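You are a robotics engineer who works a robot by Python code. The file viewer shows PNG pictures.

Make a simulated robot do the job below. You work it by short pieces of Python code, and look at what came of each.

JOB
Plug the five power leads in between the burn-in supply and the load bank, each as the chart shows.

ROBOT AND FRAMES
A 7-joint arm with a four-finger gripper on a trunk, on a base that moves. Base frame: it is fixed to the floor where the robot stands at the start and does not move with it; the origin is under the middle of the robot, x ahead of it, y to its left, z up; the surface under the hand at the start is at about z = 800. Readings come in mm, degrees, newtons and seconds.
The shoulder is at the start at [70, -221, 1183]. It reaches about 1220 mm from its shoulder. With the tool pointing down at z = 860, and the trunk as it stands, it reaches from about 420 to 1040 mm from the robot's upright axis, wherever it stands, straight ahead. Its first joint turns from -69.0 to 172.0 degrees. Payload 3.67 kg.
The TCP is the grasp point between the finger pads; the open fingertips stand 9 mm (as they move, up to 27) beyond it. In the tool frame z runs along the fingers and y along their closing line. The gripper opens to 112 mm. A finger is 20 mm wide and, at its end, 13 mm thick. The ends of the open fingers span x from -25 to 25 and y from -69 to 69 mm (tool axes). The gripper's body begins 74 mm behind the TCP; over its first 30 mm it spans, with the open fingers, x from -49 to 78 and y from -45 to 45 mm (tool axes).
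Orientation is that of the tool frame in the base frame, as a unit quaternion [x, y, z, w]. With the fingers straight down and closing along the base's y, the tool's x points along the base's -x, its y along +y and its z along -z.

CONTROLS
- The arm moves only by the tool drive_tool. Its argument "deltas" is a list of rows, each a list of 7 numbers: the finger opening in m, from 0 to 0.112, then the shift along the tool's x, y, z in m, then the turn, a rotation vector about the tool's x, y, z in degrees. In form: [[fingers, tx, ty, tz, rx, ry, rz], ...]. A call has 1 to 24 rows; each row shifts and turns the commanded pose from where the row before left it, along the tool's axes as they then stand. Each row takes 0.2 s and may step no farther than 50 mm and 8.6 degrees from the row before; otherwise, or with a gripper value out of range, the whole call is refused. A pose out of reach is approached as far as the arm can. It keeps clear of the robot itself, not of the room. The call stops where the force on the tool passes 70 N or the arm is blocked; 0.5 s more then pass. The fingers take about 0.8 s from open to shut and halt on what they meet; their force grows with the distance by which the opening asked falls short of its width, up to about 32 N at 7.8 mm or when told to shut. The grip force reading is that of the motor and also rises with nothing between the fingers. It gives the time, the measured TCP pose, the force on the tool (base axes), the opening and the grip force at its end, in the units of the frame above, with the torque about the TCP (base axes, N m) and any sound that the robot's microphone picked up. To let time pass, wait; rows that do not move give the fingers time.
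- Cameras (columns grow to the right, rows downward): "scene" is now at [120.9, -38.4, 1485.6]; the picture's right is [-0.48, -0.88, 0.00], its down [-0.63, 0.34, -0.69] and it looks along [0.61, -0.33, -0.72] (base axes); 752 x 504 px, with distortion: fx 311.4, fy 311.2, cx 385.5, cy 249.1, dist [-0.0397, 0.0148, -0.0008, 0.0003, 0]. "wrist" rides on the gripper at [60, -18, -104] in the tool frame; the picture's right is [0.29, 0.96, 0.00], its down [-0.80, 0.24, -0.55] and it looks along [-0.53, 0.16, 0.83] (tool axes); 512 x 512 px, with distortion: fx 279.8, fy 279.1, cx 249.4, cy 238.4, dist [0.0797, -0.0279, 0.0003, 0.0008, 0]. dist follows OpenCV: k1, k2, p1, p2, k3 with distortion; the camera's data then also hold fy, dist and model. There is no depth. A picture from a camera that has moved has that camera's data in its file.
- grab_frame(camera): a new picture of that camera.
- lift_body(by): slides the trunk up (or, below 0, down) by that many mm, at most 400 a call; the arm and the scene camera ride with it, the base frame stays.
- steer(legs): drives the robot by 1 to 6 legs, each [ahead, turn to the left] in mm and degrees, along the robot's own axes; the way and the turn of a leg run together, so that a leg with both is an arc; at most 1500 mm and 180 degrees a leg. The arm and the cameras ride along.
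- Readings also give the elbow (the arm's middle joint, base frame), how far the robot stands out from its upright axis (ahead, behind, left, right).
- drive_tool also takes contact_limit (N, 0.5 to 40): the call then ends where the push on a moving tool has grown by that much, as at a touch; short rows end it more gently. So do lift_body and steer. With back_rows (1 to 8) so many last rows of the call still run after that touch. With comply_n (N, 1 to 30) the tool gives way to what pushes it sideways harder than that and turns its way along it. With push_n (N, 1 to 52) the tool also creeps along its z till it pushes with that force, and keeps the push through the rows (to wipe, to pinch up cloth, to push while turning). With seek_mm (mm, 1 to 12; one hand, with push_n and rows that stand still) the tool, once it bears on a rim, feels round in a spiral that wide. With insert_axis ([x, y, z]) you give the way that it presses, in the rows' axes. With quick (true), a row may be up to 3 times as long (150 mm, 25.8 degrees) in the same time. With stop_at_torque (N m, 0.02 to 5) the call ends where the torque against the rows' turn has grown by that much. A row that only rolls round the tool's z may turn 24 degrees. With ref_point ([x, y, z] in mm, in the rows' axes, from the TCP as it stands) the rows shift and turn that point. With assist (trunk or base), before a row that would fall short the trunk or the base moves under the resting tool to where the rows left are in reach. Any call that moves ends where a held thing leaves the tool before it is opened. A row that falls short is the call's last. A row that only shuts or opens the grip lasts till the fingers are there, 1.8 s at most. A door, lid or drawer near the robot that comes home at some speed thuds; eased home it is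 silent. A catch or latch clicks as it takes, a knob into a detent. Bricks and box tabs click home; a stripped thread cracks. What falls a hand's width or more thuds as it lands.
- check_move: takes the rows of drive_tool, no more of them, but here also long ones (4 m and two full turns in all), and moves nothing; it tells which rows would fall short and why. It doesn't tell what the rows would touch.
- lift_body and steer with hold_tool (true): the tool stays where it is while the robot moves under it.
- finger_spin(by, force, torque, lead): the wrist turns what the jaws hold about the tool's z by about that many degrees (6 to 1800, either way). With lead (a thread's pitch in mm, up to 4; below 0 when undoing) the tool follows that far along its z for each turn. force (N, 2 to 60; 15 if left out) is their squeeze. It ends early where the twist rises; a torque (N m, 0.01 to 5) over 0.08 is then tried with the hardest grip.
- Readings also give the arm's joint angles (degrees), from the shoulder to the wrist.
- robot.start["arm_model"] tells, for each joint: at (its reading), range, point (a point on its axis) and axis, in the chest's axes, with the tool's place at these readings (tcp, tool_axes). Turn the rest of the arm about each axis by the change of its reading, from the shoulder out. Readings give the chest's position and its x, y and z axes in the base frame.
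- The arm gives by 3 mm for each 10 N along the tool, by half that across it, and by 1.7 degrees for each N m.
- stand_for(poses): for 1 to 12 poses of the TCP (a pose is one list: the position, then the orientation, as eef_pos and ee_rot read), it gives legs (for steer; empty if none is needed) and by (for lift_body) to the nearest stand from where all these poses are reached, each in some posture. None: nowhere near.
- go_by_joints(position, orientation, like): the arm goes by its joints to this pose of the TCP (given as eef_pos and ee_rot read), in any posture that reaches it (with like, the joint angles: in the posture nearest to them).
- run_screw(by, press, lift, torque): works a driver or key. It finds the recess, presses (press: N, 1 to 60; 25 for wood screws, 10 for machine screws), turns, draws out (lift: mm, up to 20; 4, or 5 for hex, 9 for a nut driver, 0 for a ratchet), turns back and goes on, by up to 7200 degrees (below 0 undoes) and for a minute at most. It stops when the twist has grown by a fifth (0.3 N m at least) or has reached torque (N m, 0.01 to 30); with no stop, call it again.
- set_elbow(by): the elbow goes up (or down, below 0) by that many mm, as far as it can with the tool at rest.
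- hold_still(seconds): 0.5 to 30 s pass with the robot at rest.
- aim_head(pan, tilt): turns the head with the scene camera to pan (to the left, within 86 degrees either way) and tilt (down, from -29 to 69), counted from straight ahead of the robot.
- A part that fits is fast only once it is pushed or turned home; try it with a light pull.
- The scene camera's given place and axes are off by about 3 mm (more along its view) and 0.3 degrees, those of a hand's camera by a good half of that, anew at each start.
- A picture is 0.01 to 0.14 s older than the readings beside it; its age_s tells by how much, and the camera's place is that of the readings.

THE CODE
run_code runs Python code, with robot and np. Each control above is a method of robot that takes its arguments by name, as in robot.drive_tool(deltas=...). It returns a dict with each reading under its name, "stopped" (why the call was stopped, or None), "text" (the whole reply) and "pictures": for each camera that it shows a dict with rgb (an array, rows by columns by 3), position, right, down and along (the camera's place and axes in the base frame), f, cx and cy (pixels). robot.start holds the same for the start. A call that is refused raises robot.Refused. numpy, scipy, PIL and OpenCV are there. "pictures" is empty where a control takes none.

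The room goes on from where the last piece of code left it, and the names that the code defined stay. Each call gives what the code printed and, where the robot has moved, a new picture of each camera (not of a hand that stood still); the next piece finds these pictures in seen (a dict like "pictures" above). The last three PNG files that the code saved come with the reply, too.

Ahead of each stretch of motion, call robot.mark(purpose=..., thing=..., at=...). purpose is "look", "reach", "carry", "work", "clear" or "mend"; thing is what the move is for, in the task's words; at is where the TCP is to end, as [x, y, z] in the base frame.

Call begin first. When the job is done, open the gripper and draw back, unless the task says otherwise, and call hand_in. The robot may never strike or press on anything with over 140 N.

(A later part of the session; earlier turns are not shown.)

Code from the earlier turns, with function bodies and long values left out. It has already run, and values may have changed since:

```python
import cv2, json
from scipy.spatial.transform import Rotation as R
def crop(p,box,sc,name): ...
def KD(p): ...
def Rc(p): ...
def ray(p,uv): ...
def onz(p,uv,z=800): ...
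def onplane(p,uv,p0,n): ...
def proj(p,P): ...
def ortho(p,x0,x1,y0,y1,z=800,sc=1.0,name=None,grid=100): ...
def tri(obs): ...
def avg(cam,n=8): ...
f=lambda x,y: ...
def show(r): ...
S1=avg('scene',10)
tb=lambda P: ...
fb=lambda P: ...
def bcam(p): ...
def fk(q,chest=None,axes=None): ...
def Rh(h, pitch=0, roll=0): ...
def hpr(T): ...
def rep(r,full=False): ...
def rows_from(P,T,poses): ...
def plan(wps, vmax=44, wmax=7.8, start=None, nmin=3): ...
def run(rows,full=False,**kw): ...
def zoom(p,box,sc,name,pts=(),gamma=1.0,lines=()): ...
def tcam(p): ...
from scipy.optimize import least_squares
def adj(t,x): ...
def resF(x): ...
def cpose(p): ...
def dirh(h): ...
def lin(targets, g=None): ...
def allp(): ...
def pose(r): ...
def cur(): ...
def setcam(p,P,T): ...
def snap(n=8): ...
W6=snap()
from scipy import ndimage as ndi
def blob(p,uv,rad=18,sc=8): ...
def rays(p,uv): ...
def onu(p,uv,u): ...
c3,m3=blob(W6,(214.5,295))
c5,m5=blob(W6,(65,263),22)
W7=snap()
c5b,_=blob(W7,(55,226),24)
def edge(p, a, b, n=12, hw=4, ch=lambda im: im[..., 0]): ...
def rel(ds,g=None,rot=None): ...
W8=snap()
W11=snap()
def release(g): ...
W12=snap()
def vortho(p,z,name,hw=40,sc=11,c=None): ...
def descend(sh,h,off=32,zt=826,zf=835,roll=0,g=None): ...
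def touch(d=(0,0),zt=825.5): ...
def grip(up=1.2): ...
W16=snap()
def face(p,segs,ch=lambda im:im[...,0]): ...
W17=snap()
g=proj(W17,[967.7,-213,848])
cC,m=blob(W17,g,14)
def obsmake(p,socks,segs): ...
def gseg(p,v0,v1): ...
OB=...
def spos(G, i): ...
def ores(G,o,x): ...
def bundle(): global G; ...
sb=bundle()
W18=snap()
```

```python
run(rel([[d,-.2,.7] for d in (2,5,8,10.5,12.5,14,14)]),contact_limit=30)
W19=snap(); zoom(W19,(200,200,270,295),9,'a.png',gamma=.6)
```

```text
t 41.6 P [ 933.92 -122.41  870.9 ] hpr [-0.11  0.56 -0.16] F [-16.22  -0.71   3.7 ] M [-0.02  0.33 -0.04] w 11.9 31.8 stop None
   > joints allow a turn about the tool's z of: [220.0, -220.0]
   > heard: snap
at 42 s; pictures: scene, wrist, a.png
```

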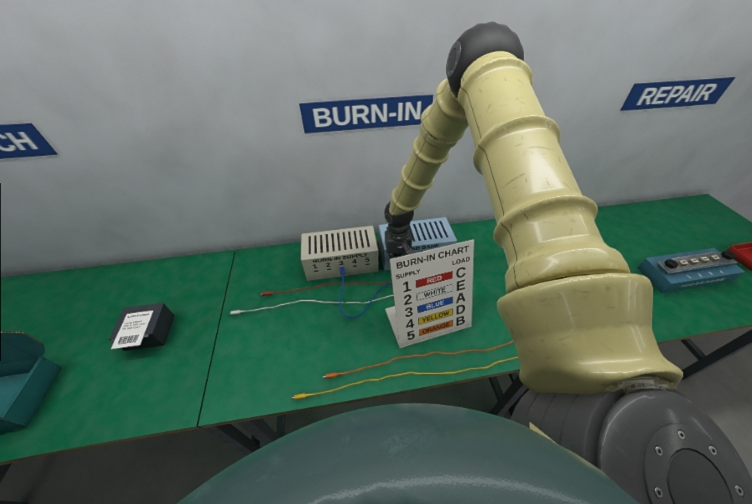

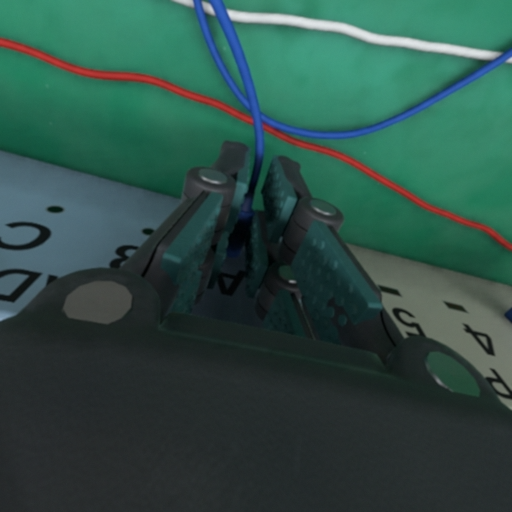

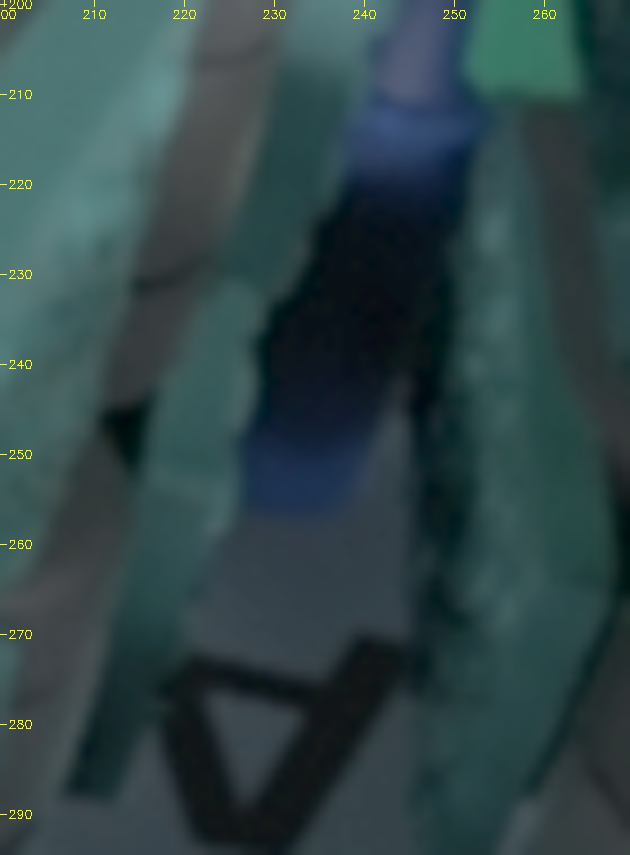

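```python
def occl(p,uv):
    # rough outline of the gripper in the hand picture (fingers nearly shut)
    poly=np.array([(0,308),(50,268),(112,258),(172,188),(176,160),(215,132),(250,132),(310,152),(350,205),(352,235),(392,292),(395,328),(460,335),(512,392),(512,512),(0,512)],np.float32)
    return not(8<uv[0]<504 and 8<uv[1]<504) or cv2.pointPolygonTest(poly,(float(uv[0]),float(uv[1])),True)>-1
USED={2,5}
def locate(p,extra=(),skip=(),add=False,verbose=True):
    socks=list(extra)
    for i in range(10):
        if i in USED or i in skip: continue
        g=proj(p,spos(G,i)); hw=8 if i<5 else 4
        if occl(p,proj(p,spos(G,i)+[0,hw,0])) or occl(p,proj(p,spos(G,i)-[0,hw,0])): continue
        gi=ndi.gaussian_filter(p['rgb'].astype(float).mean(2),2);x,y=int(g[0]),int(g[1]);w=gi[y-5:y+6,x-6:x+7];j=np.unravel_index(w.argmin(),w.shape)
        c,m=blob(p,(x-6+j[1],y-5+j[0]),24 if i<5 else 13)
        sz=onu(p,m,967.5).std(0)[1:]*(12**.5 if i<5 else 4)
        ok=np.all(np.abs(sz-([13.2,5.4] if i<5 else [6.3,6.2]))<.8)
        if verbose: print('  sock',i,c,sz,ok)
        if ok: socks.append((i,c))
    E=[]
    for lo,hi in((-54,192),(-336,-89)):
        pts=[]
        for v in np.arange(lo,hi,12.):
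            g=proj(p,[967.5,v,800.5]);g2=proj(p,[967.5,v+1,800.5])
            if occl(p,g) or occl(p,g+[0,5]): continue
            e=edge(p,g,g2,n=1,hw=5)[0]; x,y=np.round(e).astype(int)
            a=p['rgb'][y-4,x].astype(float);b=p['rgb'][y+4,x].astype(float)
            if a[1]>1.5*a[0] and a[1]>a[2] and .6<b[0]/b[1]<1.1 and b[2]<1.35*b[1]: pts.append(e)
        if pts: E.append(np.array(pts))
    o=dict(p=p,s=socks,e=E)
    so=least_squares(lambda x:ores(G,o,x),np.zeros(6),loss='soft_l1',f_scale=1.5);x=so.x
    q=setcam(p,p['P']+x[:3],R.from_rotvec(x[3:],degrees=True).as_matrix()@p['T'])
    if verbose: print('  located',q['P'],hpr(q['T']),'corr',x,'n',len(socks),[len(e) for e in E],'maxres',np.abs(so.fun[6:]).max().round(2))
    if add: OB.append(o)
    return q
q=locate(W18);q=locate(W19);print('shoulder',q['P']+q['T']@[-31.6,0.2,22.8])
q=locate(W11);print('usb shoulder',q['P']+q['T']@[-30.3,.4,26.7])
run(rel([[-5,0,0],[-8.3,0,0],[-8.3,0,0],[-8.3,0,0]]))
W20=snap();q=locate(W20);print('shoulder',q['P']+q['T']@[-31.6,0.2,22.8])
```

```text
sock 3 [448.92 312.08] [12.83  5.44] True
  sock 7 [ 55.07 218.28] [6.43 6.12] True
  located [ 928.59 -122.16  870.62] [-0.1  -0.2  -0.05] corr [-0.28 -0.37  0.02 -0.03  0.02  0.04] n 2 [10, 7] maxres 0.38
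  sock 3 [454.81 306.43] [12.98  5.49] True
  sock 7 [ 54.78 209.02] [6.41 6.17] True
  located [ 934.27 -122.14  871.33] [-0.12  0.59 -0.15] corr [ 0.35  0.27  0.43  0.01  0.03 -0.02] n 2 [10, 7] maxres 0.49
shoulder [ 965.63 -122.07  848.2 ]
  sock 4 [ 59.58 202.08] [13.17  5.41] True
  located [936.87  68.72 875.71] [-0.07  1.45 -0.24] corr [-0.74  1.13 -0.29 -0.02  0.03  0.06] n 1 [9] maxres 0.51
usb shoulder [966.49  68.98 848.25]
t 42.5 P [ 933.32 -121.87  871.4 ] hpr [-0.22 -0.3  -0.16] F [ 1.12 -3.    1.3 ] M [-0.05 -0.07 -0.06] w 11.9 31.4 stop None
   > mean force: [0.47, -2.45, 2.25]
   > joints allow a turn about the tool's z of: [220.0, -230.0]
  sock 3 [454.66 306.3 ] [12.9   5.47] True
  sock 7 [ 54.58 209.39] [6.42 6.17] True
  located [ 933.76 -121.91  870.9 ] [-0.21 -0.28 -0.17] corr [ 0.44 -0.04 -0.5  -0.01  0.02  0.01] n 2 [10, 7] maxres 0.5
shoulder [ 965.47 -121.9   848.25]
at 43 s; pictures: scene, wrist
```

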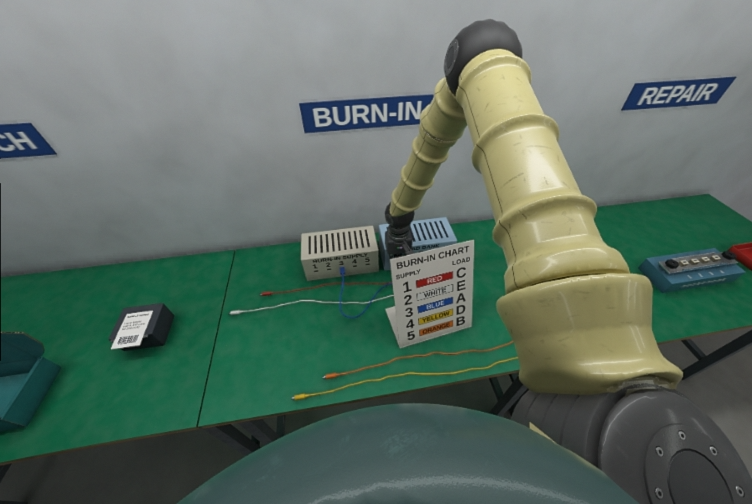

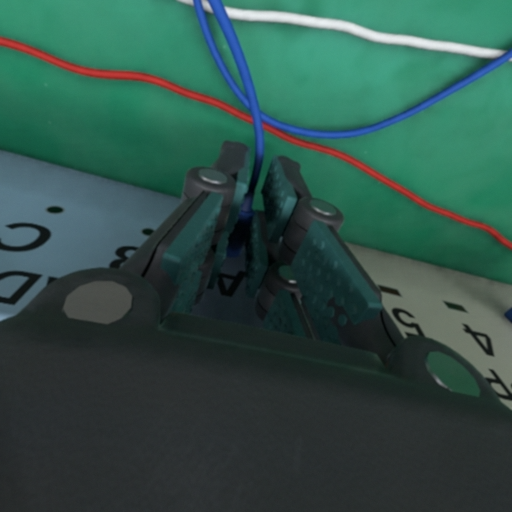

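```python
run(rel([[6,.6,.3],[11,.6,.3],[11,.6,.3]]))
p=snap();q=locate(p,verbose=False);print('shoulder',q['P']+q['T']@[-31.6,0.2,22.8])
run(rel([[-8,0,0],[-12.3,0,0],[-12.3,0,0],[-12.3,0,0]]))
p=snap();q=locate(p,verbose=False);print('shoulder',q['P']+q['T']@[-31.6,0.2,22.8])
zoom(p,(200,200,270,295),6,'a.png',gamma=.6)
```

```text
t 43.2 P [ 934.9 -122.5  873. ] hpr [-0.27  0.79 -0.18] F [-22.86  -1.99   6.  ] M [-0.1  0.4 -0.1] w 11.9 31.9 stop None
   > joints allow a turn about the tool's z of: [220.0, -220.0]
shoulder [ 965.75 -122.01  848.14]
t 44.1 P [ 933.51 -120.23  869.8 ] hpr [-0.55 -0.59 -0.16] F [ 6.06 -6.4   1.4 ] M [-0.12 -0.17 -0.23] w 11.9 31.8 stop None
   > mean force: [3.93, -7.87, 1.06]
   > joints allow a turn about the tool's z of: [220.0, -230.0]
shoulder [ 965.57 -121.92  847.85]
at 44 s; pictures: scene, wrist, a.png
```

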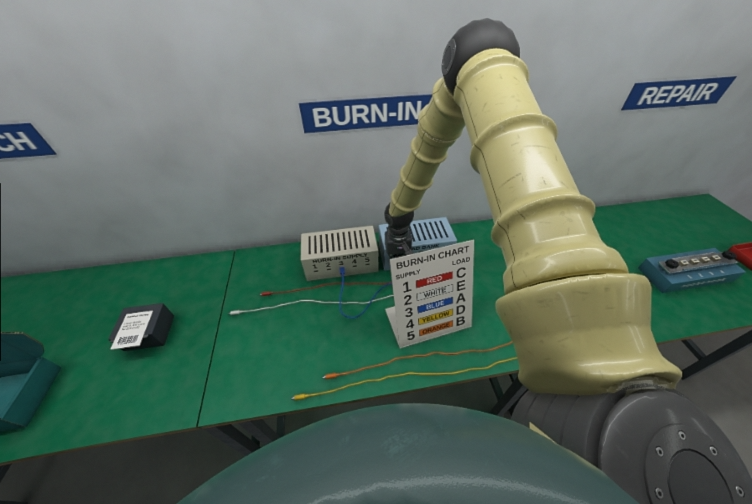

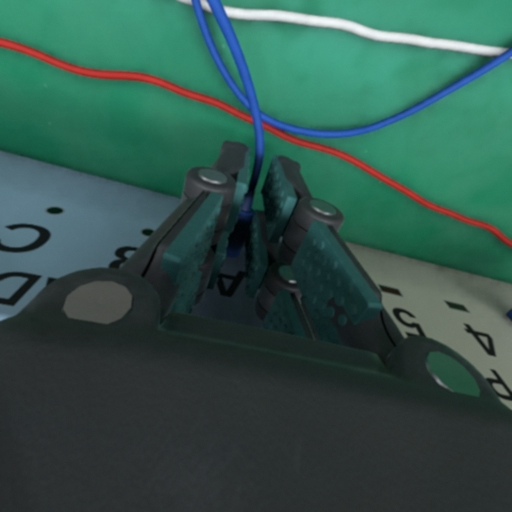

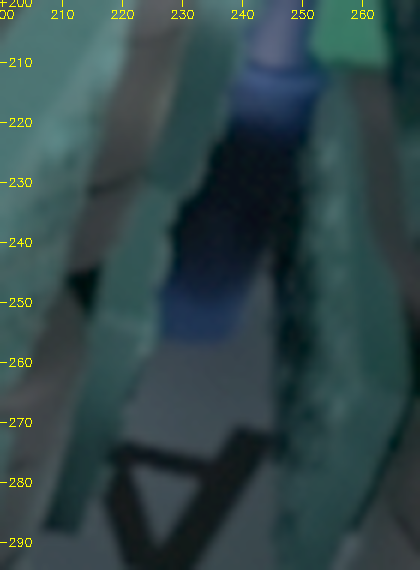

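```python
def release(g,d=(0,0,0)):
    return run(rel([d],g=g))
robot.mark(purpose="clear",thing="blue lead's barrel plug",at=list(fb([922,-126,905])))
release(23,(1,-1,0))
robot.mark(purpose="reach",thing="white lead's flat plug",at=list(fb([870,-262,829])))
rows,Y=plan([[922,-126,900,-2,0,0,24],[900,-205,895,-55,0,0,24],[878,-262,860,-90,0,0,24]])
print(len(rows));run(rows,True)
W21=snap(); vortho(W21,808.5,'b.png')
S4=bcam(avg('scene',6)); ortho(S4,450,1200,-1100,500,803,.9,'a.png')
ortho(W21,760,980,-420,-150,803,4,'c.png',50)
```

```text
t 44.9 P [ 932.3  -119.79  870.2 ] hpr [ 0.02  0.02 -0.11] F [ 0.57 -0.44  0.4 ] M [0.01 0.   0.01] w 23.0 0.0 stop None
   > joints allow a turn about the tool's z of: [220.0, -230.0]
14
t 48.0 P [ 876.81 -264.02  860.9 ] hpr [-90.04   0.24   0.24] F [ 0.51 -0.25 -1.  ] M [0.03 0.02 0.02] w 23.0 0.0 stop None
   > joints allow a turn about the tool's z of: [150.0, -310.0]
   q [116.0, 26.1, -12.5, 100.7, 3.1, -12.2, 76.6] elbow [ 740.9 -233.9 1542.2] chest [125.4, -1.3, 1372.5]
at 48 s; pictures: scene, wrist, b.png, a.png, c.png
```

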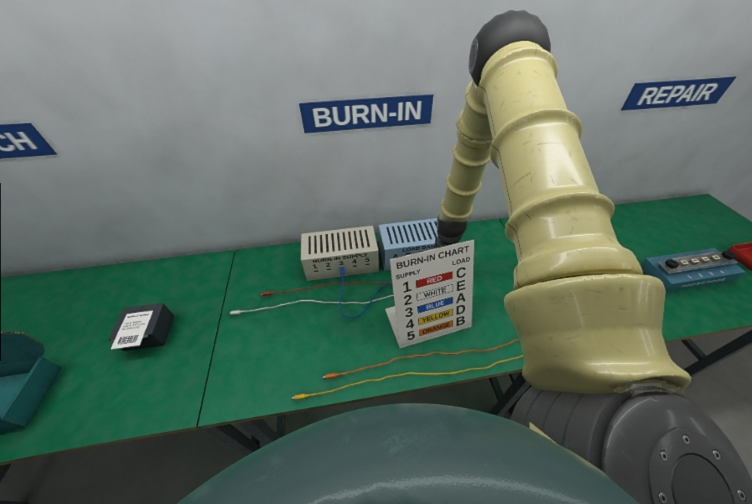

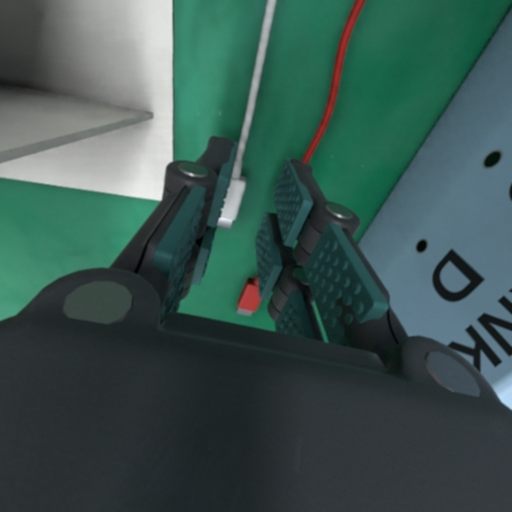

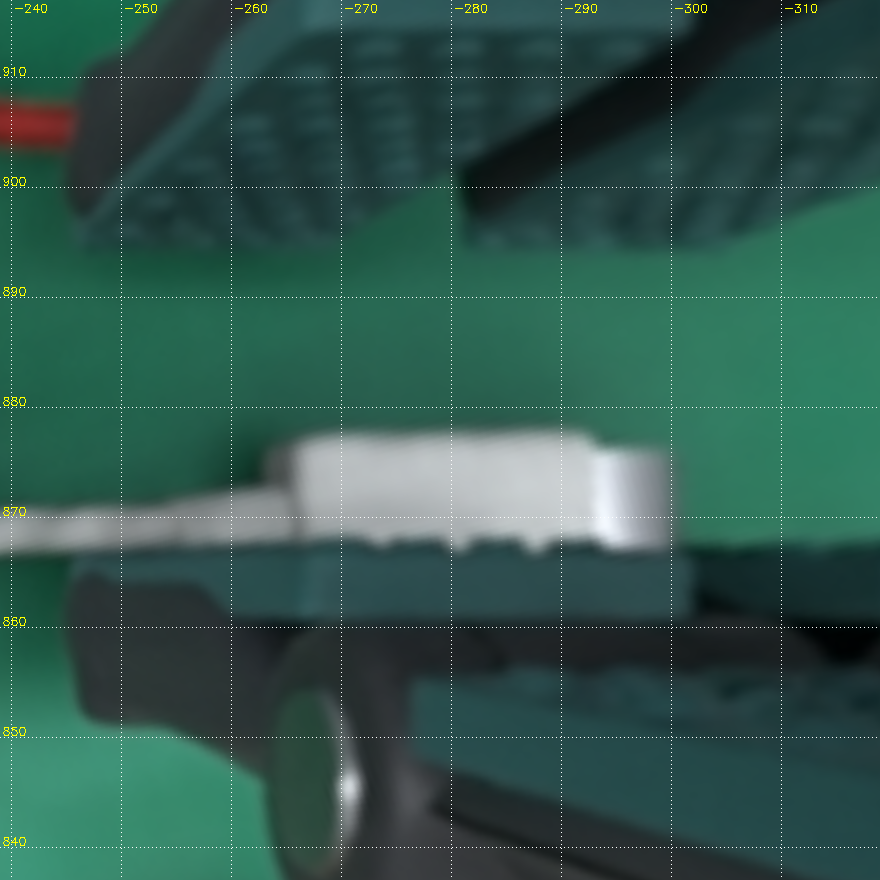

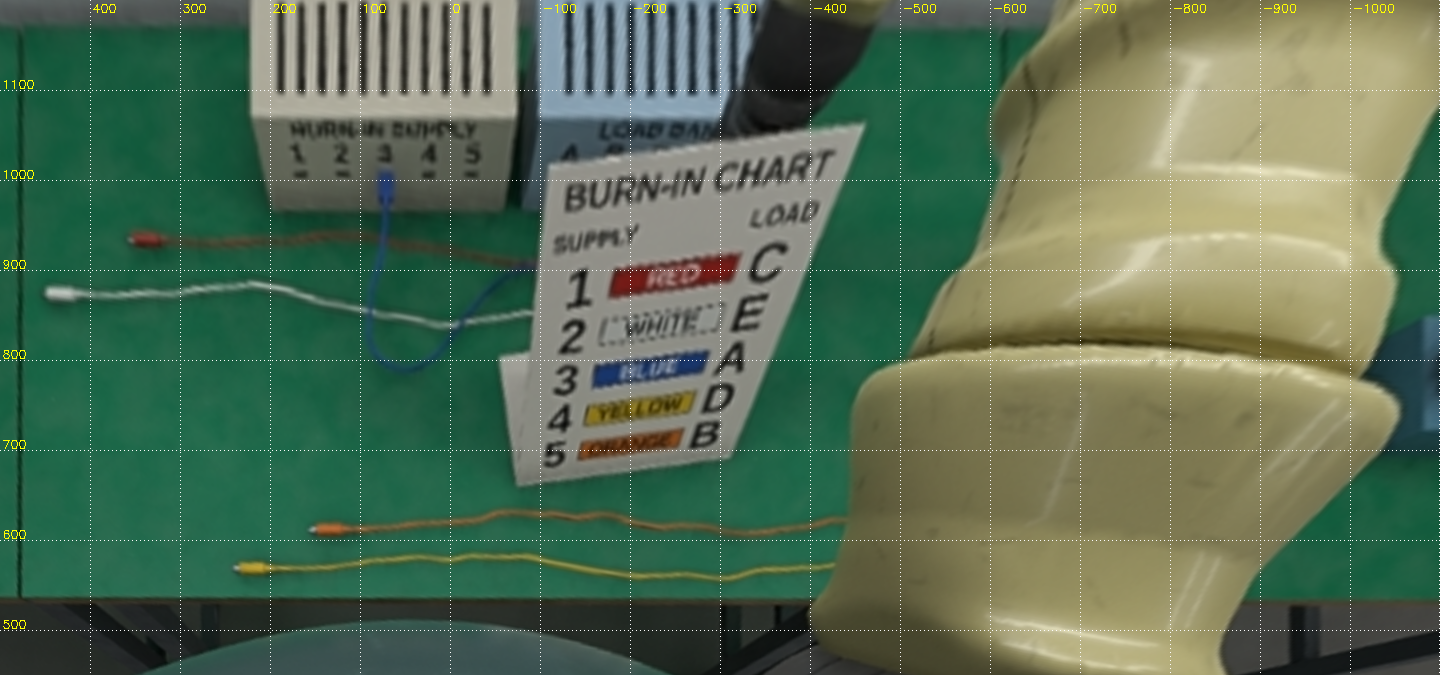

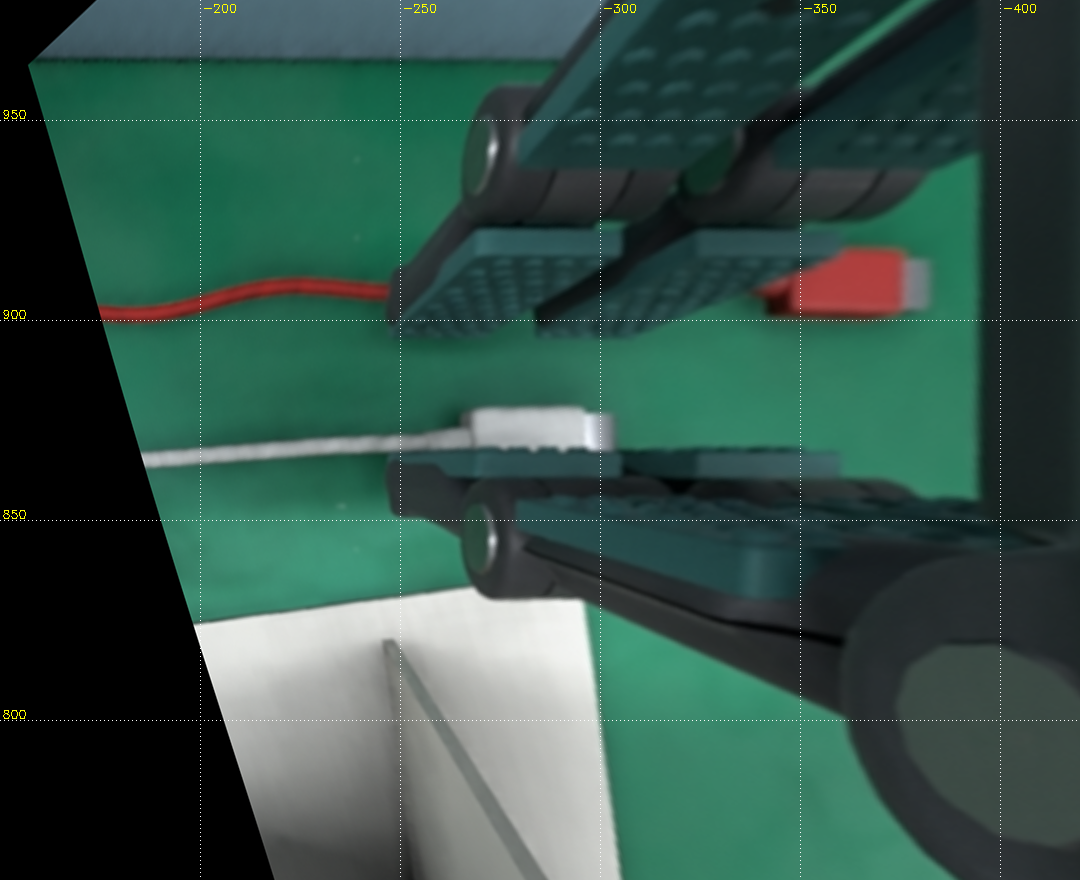

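```python
tg=descend((870.0,-293),-89.5,off=31.5,zf=836)
W22=snap(4); vortho(W22,808.5,'b.png'); print(tg,W22['P'])
```

```text
t 48.9 P [ 869.09 -261.14  835.8 ] hpr [-89.37  -0.22   0.18] F [ 0.06 -0.51  0.2 ] M [-0.02 -0.01  0.  ] w 23.0 0.2 stop None
   > joints allow a turn about the tool's z of: [150.0, -310.0]
[ 869.73 -261.5     0.  ] [ 869.09 -261.14  835.8 ]
at 49 s; pictures: scene, wrist, b.png
```

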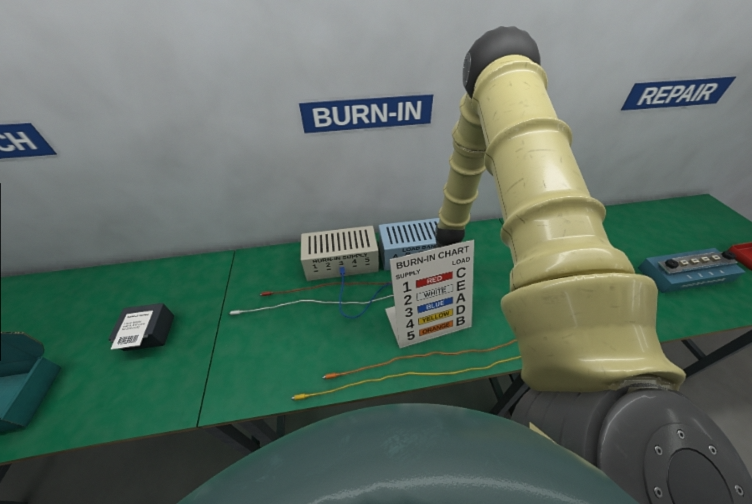

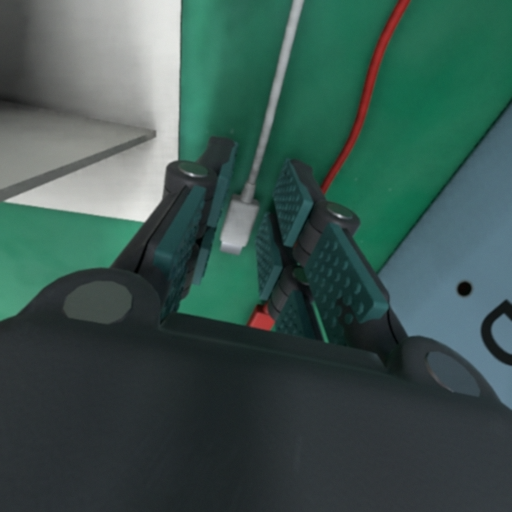

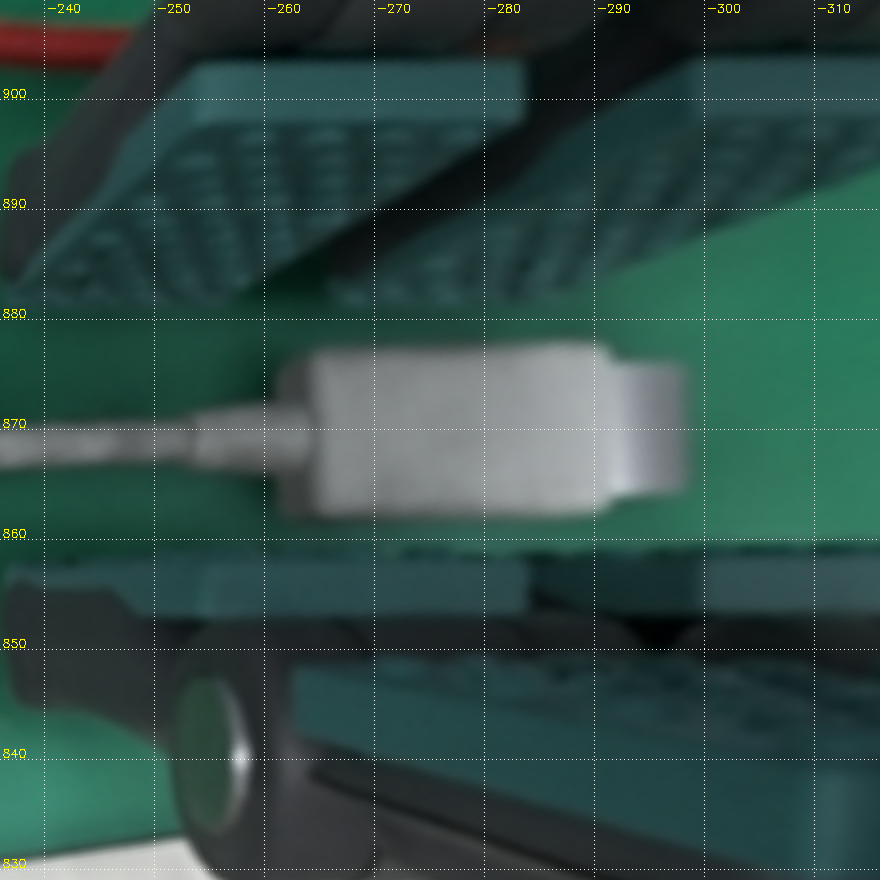

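```python
touch((.5,.8),824.5)
grip(1.2)
W23=snap(); zoom(W23,(200,170,280,280),7,'a.png',gamma=.8)
wp=[[885,-275,868,-90,0,0,0],[890,-440,930,-90,0,0,0],[890,-640,1120,-90,0,0,0],[890,-690,1300,-90,0,0,0]]
rows,Y=plan(wp);print(len(rows),robot.check_move(deltas=rows[:24])['text'])
P,T=cur()
print(robot.check_move(deltas=rows_from(P,T,[(np.array(w[:3],float),Rh(*w[3:6]),0) for w in wp+[[890,-600,1470,-80,0,0],[890,-400,1450,-70,0,0],[890,-150,1330,-50,0,0],[890,60,1080,-20,0,0]]]))['text'])
ortho(bcam(seen['scene']),450,1200,-1100,500,803,.9,'b.png')
print(onz(bcam(S1),(632,297)),onz(bcam(S1),(662,292)))
```

```text
t 50.2 P [ 871.87 -260.94  827.9 ] hpr [-89.37  -0.23   0.11] F [0.44 0.25 0.9 ] M [ 0.04  0.03 -0.02] w 23.0 0.0 stop stopped in row 4: the force on the tool changed by as much as was asked; the commanded pose now lies on the row's line, as far along as the tool got
   > joints allow a turn about the tool's z of: [150.0, -310.0]
   > stopped in row 4: the force on the tool changed by as much as was asked; the commanded pose now lies on the row's line, as far along as the tool got
t 50.8 P [ 870.38 -260.6   828.5 ] hpr [-89.41  -0.2    0.14] F [-0.25 -0.19  0.3 ] M [-0.    0.04  0.01] w 16.0 31.9 stop None
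   > joints allow a turn about the tool's z of: [150.0, -310.0]
18 every row is in reach
every row is in reach
[ 700.87 -901.97  800.  ] [  700.34 -1022.9    800.  ]
at 51 s; pictures: scene, wrist, a.png, b.png
```

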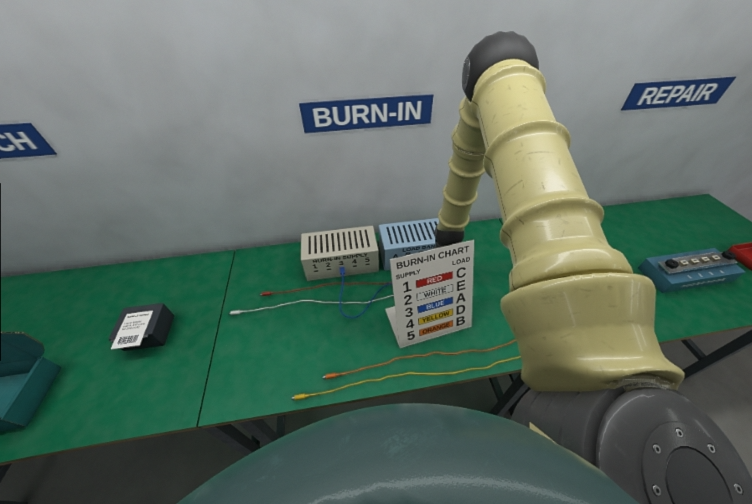

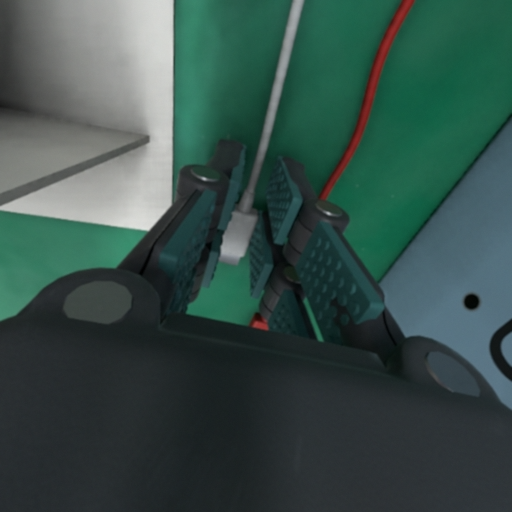

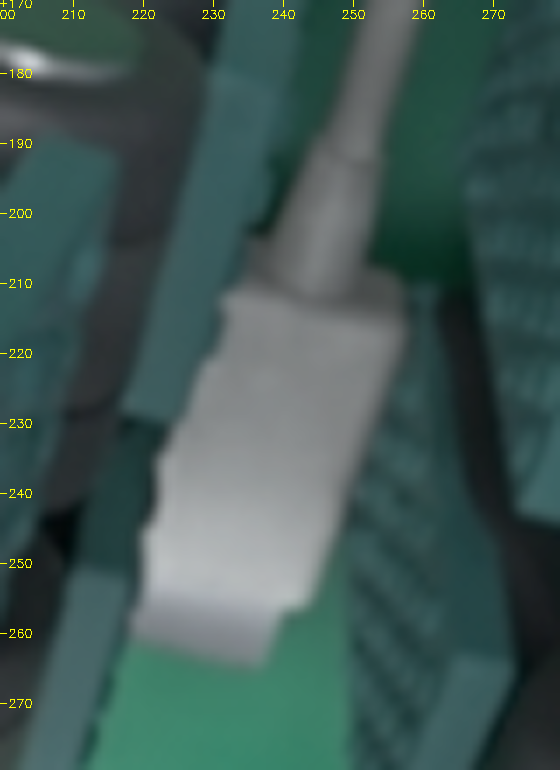

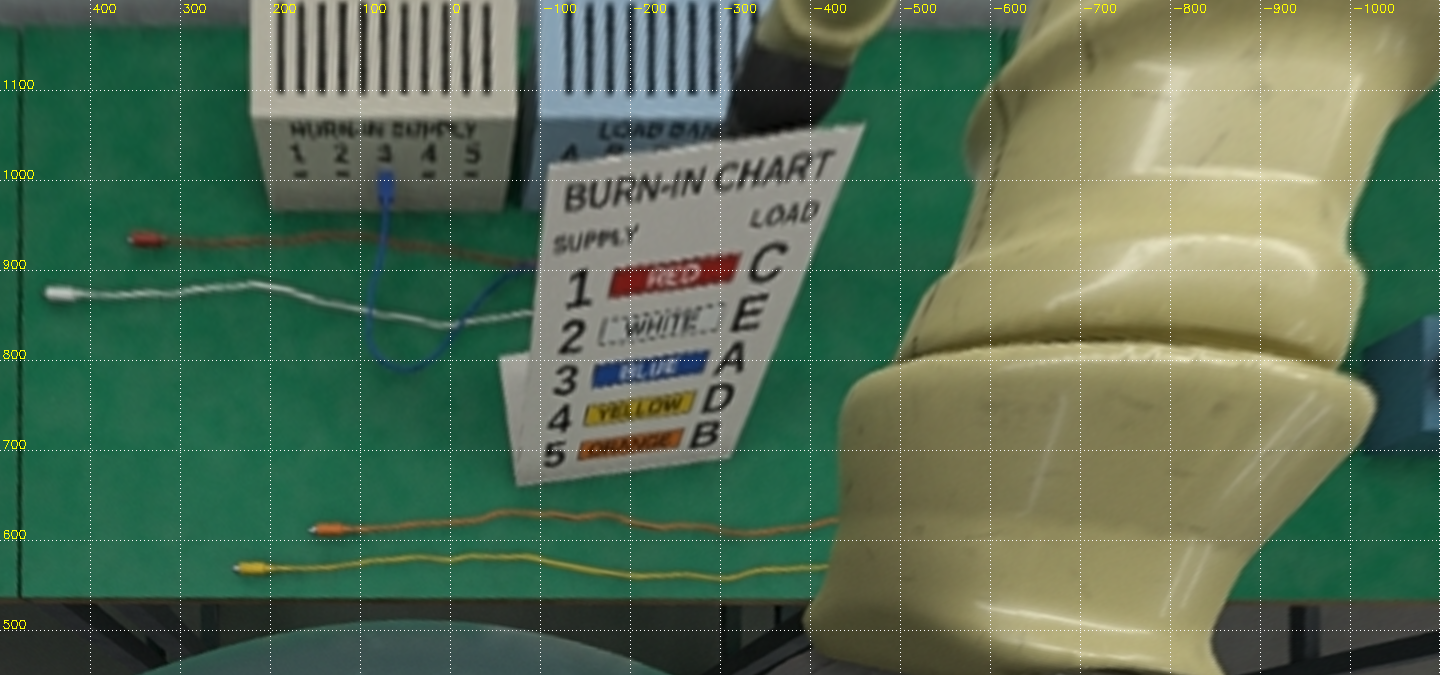

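```python
robot.mark(purpose="carry",thing="white lead: draw it out from under the blue lead and take its flat plug to supply socket 2",at=list(fb([925,114,871])))
rows,Y=plan([[879,-275,866,-90,0,0,0],[874,-440,920,-90,0,0,0],[870,-660,1100,-90,0,0,0],[868,-720,1340,-90,0,0,0]],vmax=38)
print(len(rows));run(rows,True)
S5=bcam(avg('scene',6)); zoom(S5,(290,100,620,400),4,'a.png')
```

```text
22
t 56.5 P [ 871.05 -724.09 1335.9 ] hpr [-89.93   0.06  -0.19] F [-0.09 -0.66  0.  ] M [0.01 0.01 0.03] w 16.0 32.4 stop None
   > joints allow a turn about the tool's z of: [150.0, -230.0]
   q [157.6, 38.9, -50.8, 70.1, -4.7, -66.3, 49.8] elbow [ 524.74 -424.92 1719.  ] chest [126.0, -2.7, 1371.6]
at 57 s; pictures: scene, wrist, a.png
```

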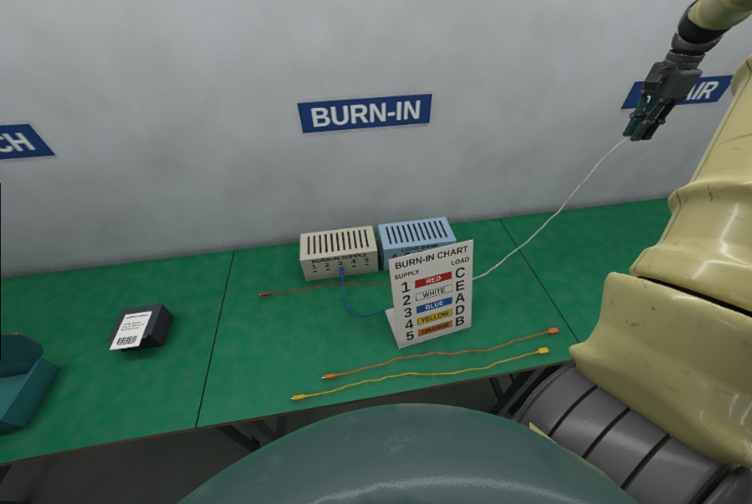

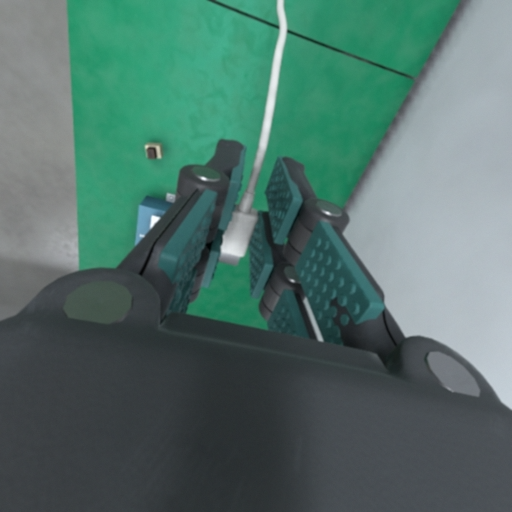

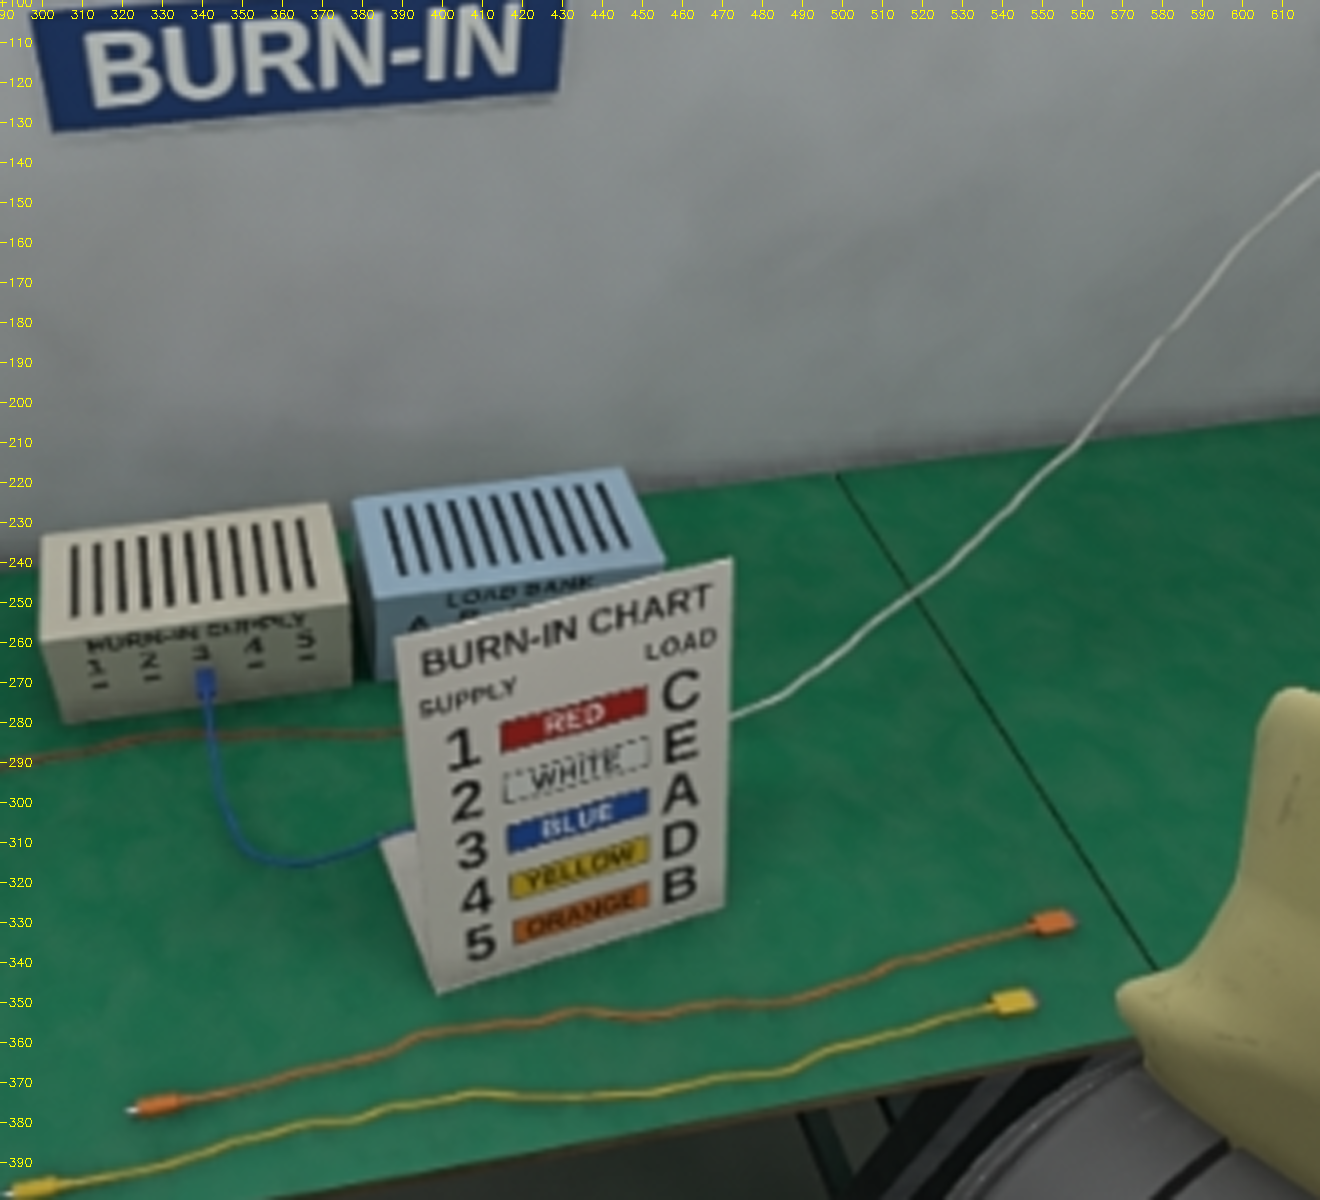

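```python
pp=np.array([onplane(S5,q,[871,0,0],[1,0,0]) for q in [(628,138),(619,143),(600,160),(580,184),(558,211),(540,227),(526,243),(505,257),(485,274),(473,279)]])
print(pp,np.linalg.norm(np.diff(pp,axis=0),axis=1).sum())
ortho(S5,450,1200,-800,500,803,1.1,'a.png')
```

```text
[[ 871.   -700.04 1305.67]
 [ 871.   -681.16 1293.65]
 [ 871.   -651.2  1247.83]
 [ 871.   -627.71 1174.67]
 [ 871.   -599.66 1081.15]
 [ 871.   -562.97 1022.07]
 [ 871.   -538.52  955.42]
 [ 871.   -481.35  898.59]
 [ 871.   -428.71  819.53]
 [ 871.   -387.97  800.35]] 612.7608863207697
at 57 s; pictures: a.png
```

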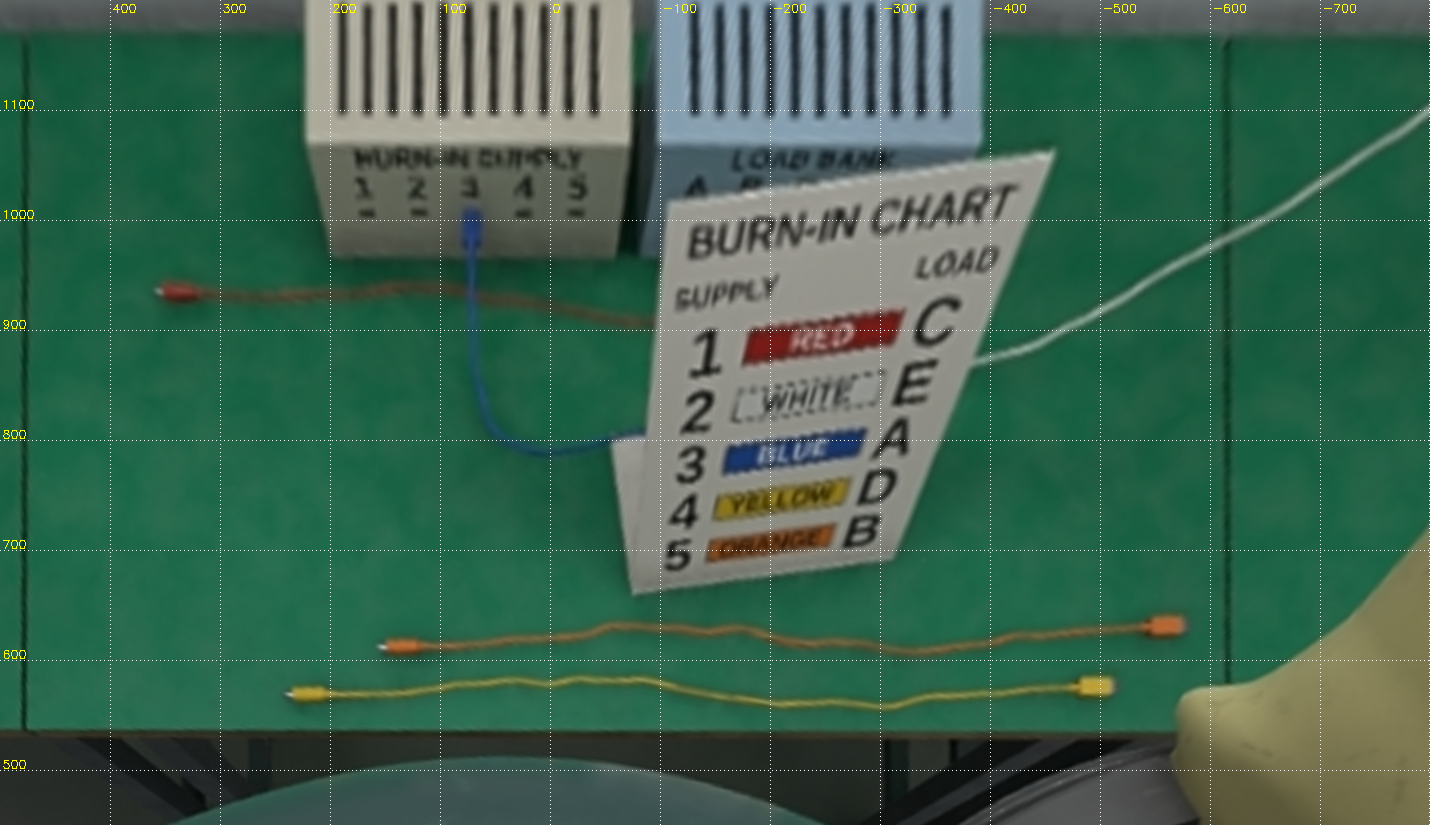

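```python
rows,Y=plan([[858,-705,1430,-90,0,0,0],[850,-665,1495,-90,0,0,0]],vmax=38)
print(len(rows));run(rows,True)
S6=bcam(avg('scene',6)); zoom(S6,(290,0,680,400),3,'a.png')
```

```text
7
t 58.8 P [ 853.  -671.4 1492.2] hpr [-90.06   0.52  -0.39] F [ 0.04 -1.36 -1.3 ] M [ 0.04  0.03 -0.02] w 16.0 31.7 stop None
   > joints allow a turn about the tool's z of: [160.0, -230.0]
   q [157.7, 25.3, -59.5, 70.4, 7.3, -77.6, 44.3] elbow [ 514.12 -326.26 1786.3 ] chest [125.8, -10.0, 1373.8]
at 60 s; pictures: scene, wrist, a.png
```

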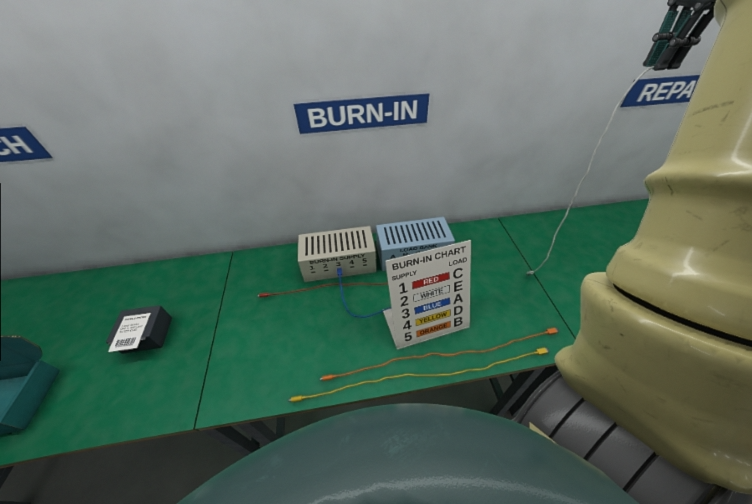

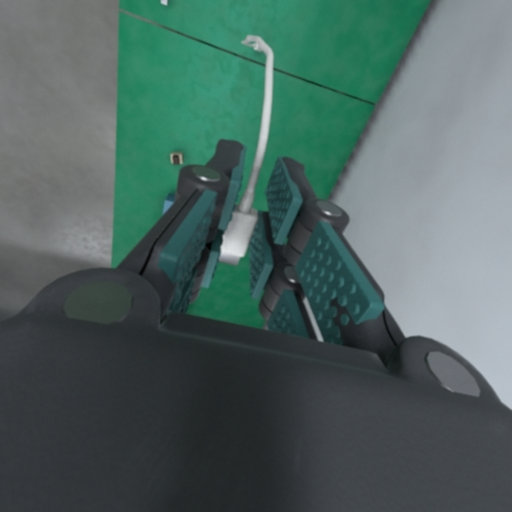

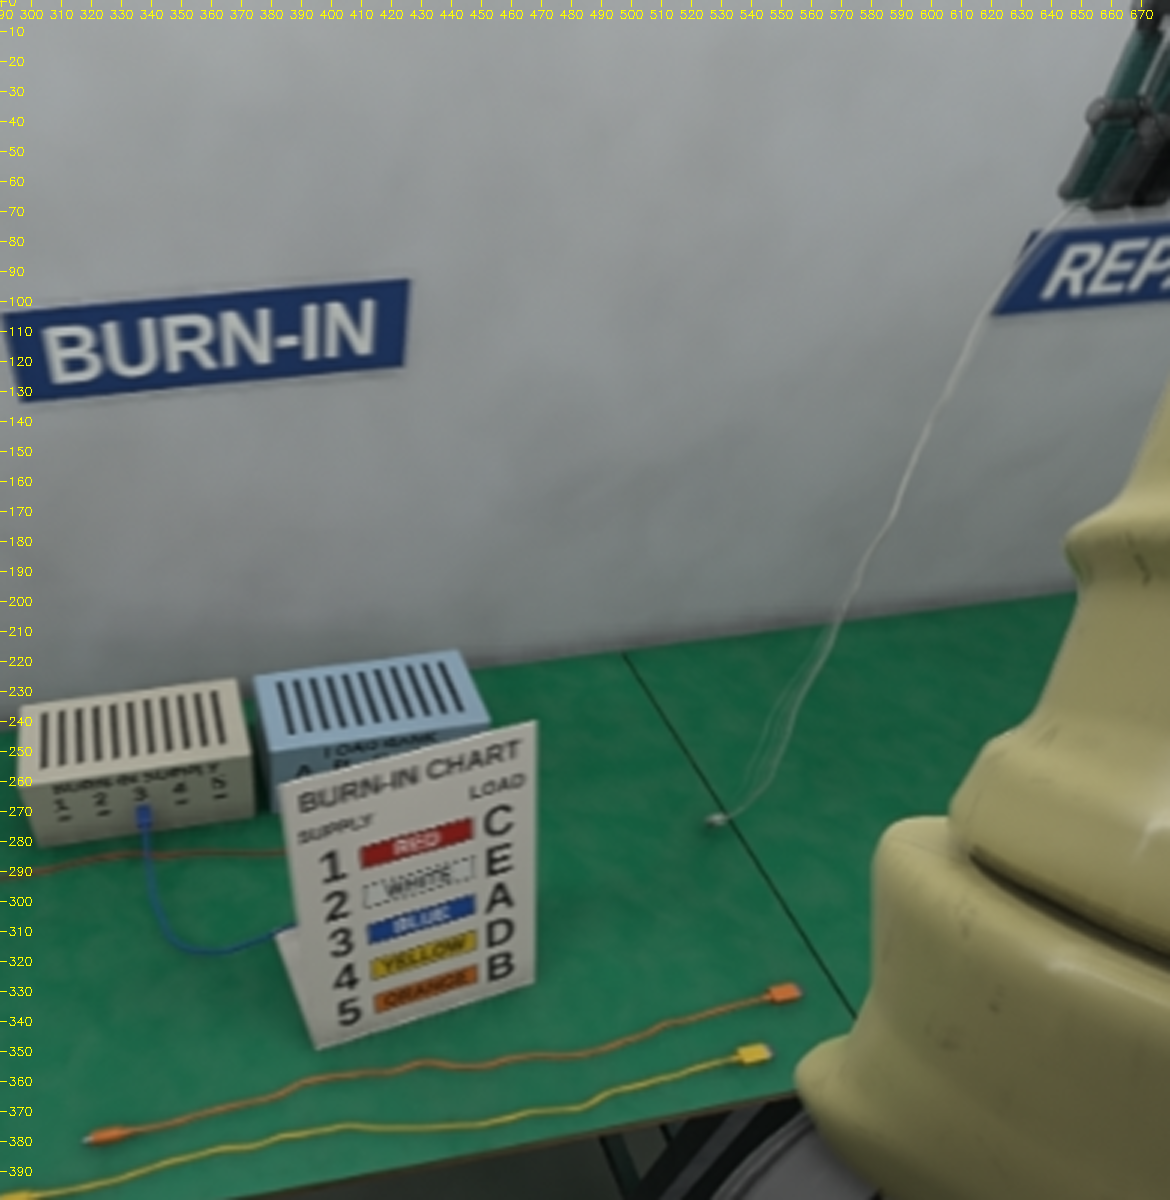

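```python
print(onz(S6,(528,273),806))
rows,Y=plan([[872,-450,1465,-62,0,0,0],[892,-230,1350,-30,0,0,0],[898,-40,1160,-8,0,0,0],[898,80,975,0,0,0,0],[905,114,873,0,0,0,0]],vmax=47)
print(len(rows),robot.check_move(deltas=rows[:24])['text']);run(rows,True)
W24=snap(); zoom(W24,(190,200,270,310),9,'a.png',gamma=.7)
S7=bcam(avg('scene',6));ortho(S7,450,1200,-800,500,803,1.1,'b.png')
q=locate(W24)
```

```text
[ 855.08 -595.53  806.  ]
25 every row is in reach
t 68.7 P [903.02 120.52 893.9 ] hpr [-0.09 -0.39 -0.15] F [ 0.41 -0.6  -0.4 ] M [ 0.02 -0.02 -0.03] w 16.0 32.2 stop None
   > joints allow a turn about the tool's z of: [110.0, -240.0]
   q [113.9, -6.6, -1.1, 92.3, 9.3, -21.4, 15.5] elbow [ 699.1    61.18 1545.9 ] chest [125.7, 0.2, 1373.7]
t 69.6 P [904.53 123.25 880.3 ] hpr [-0.07 -0.34 -0.12] F [0.6  0.41 0.3 ] M [-0.02 -0.01 -0.01] w 16.0 32.3 stop None
   > joints allow a turn about the tool's z of: [110.0, -240.0]
   q [112.3, -6.8, -1.1, 91.0, 9.4, -21.1, 15.7] elbow [ 703.42   64.64 1533.  ] chest [126.0, -1.1, 1372.9]
  sock 3 [ 45.94 240.18] [13.26  5.53] True
  located [904.76 125.25 879.6 ] [-0.08 -0.31 -0.1 ] corr [ 0.22  2.   -0.7   0.01  0.    0.02] n 1 [6] maxres 0.56
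at 70 s; pictures: scene, wrist, a.png, b.png
```

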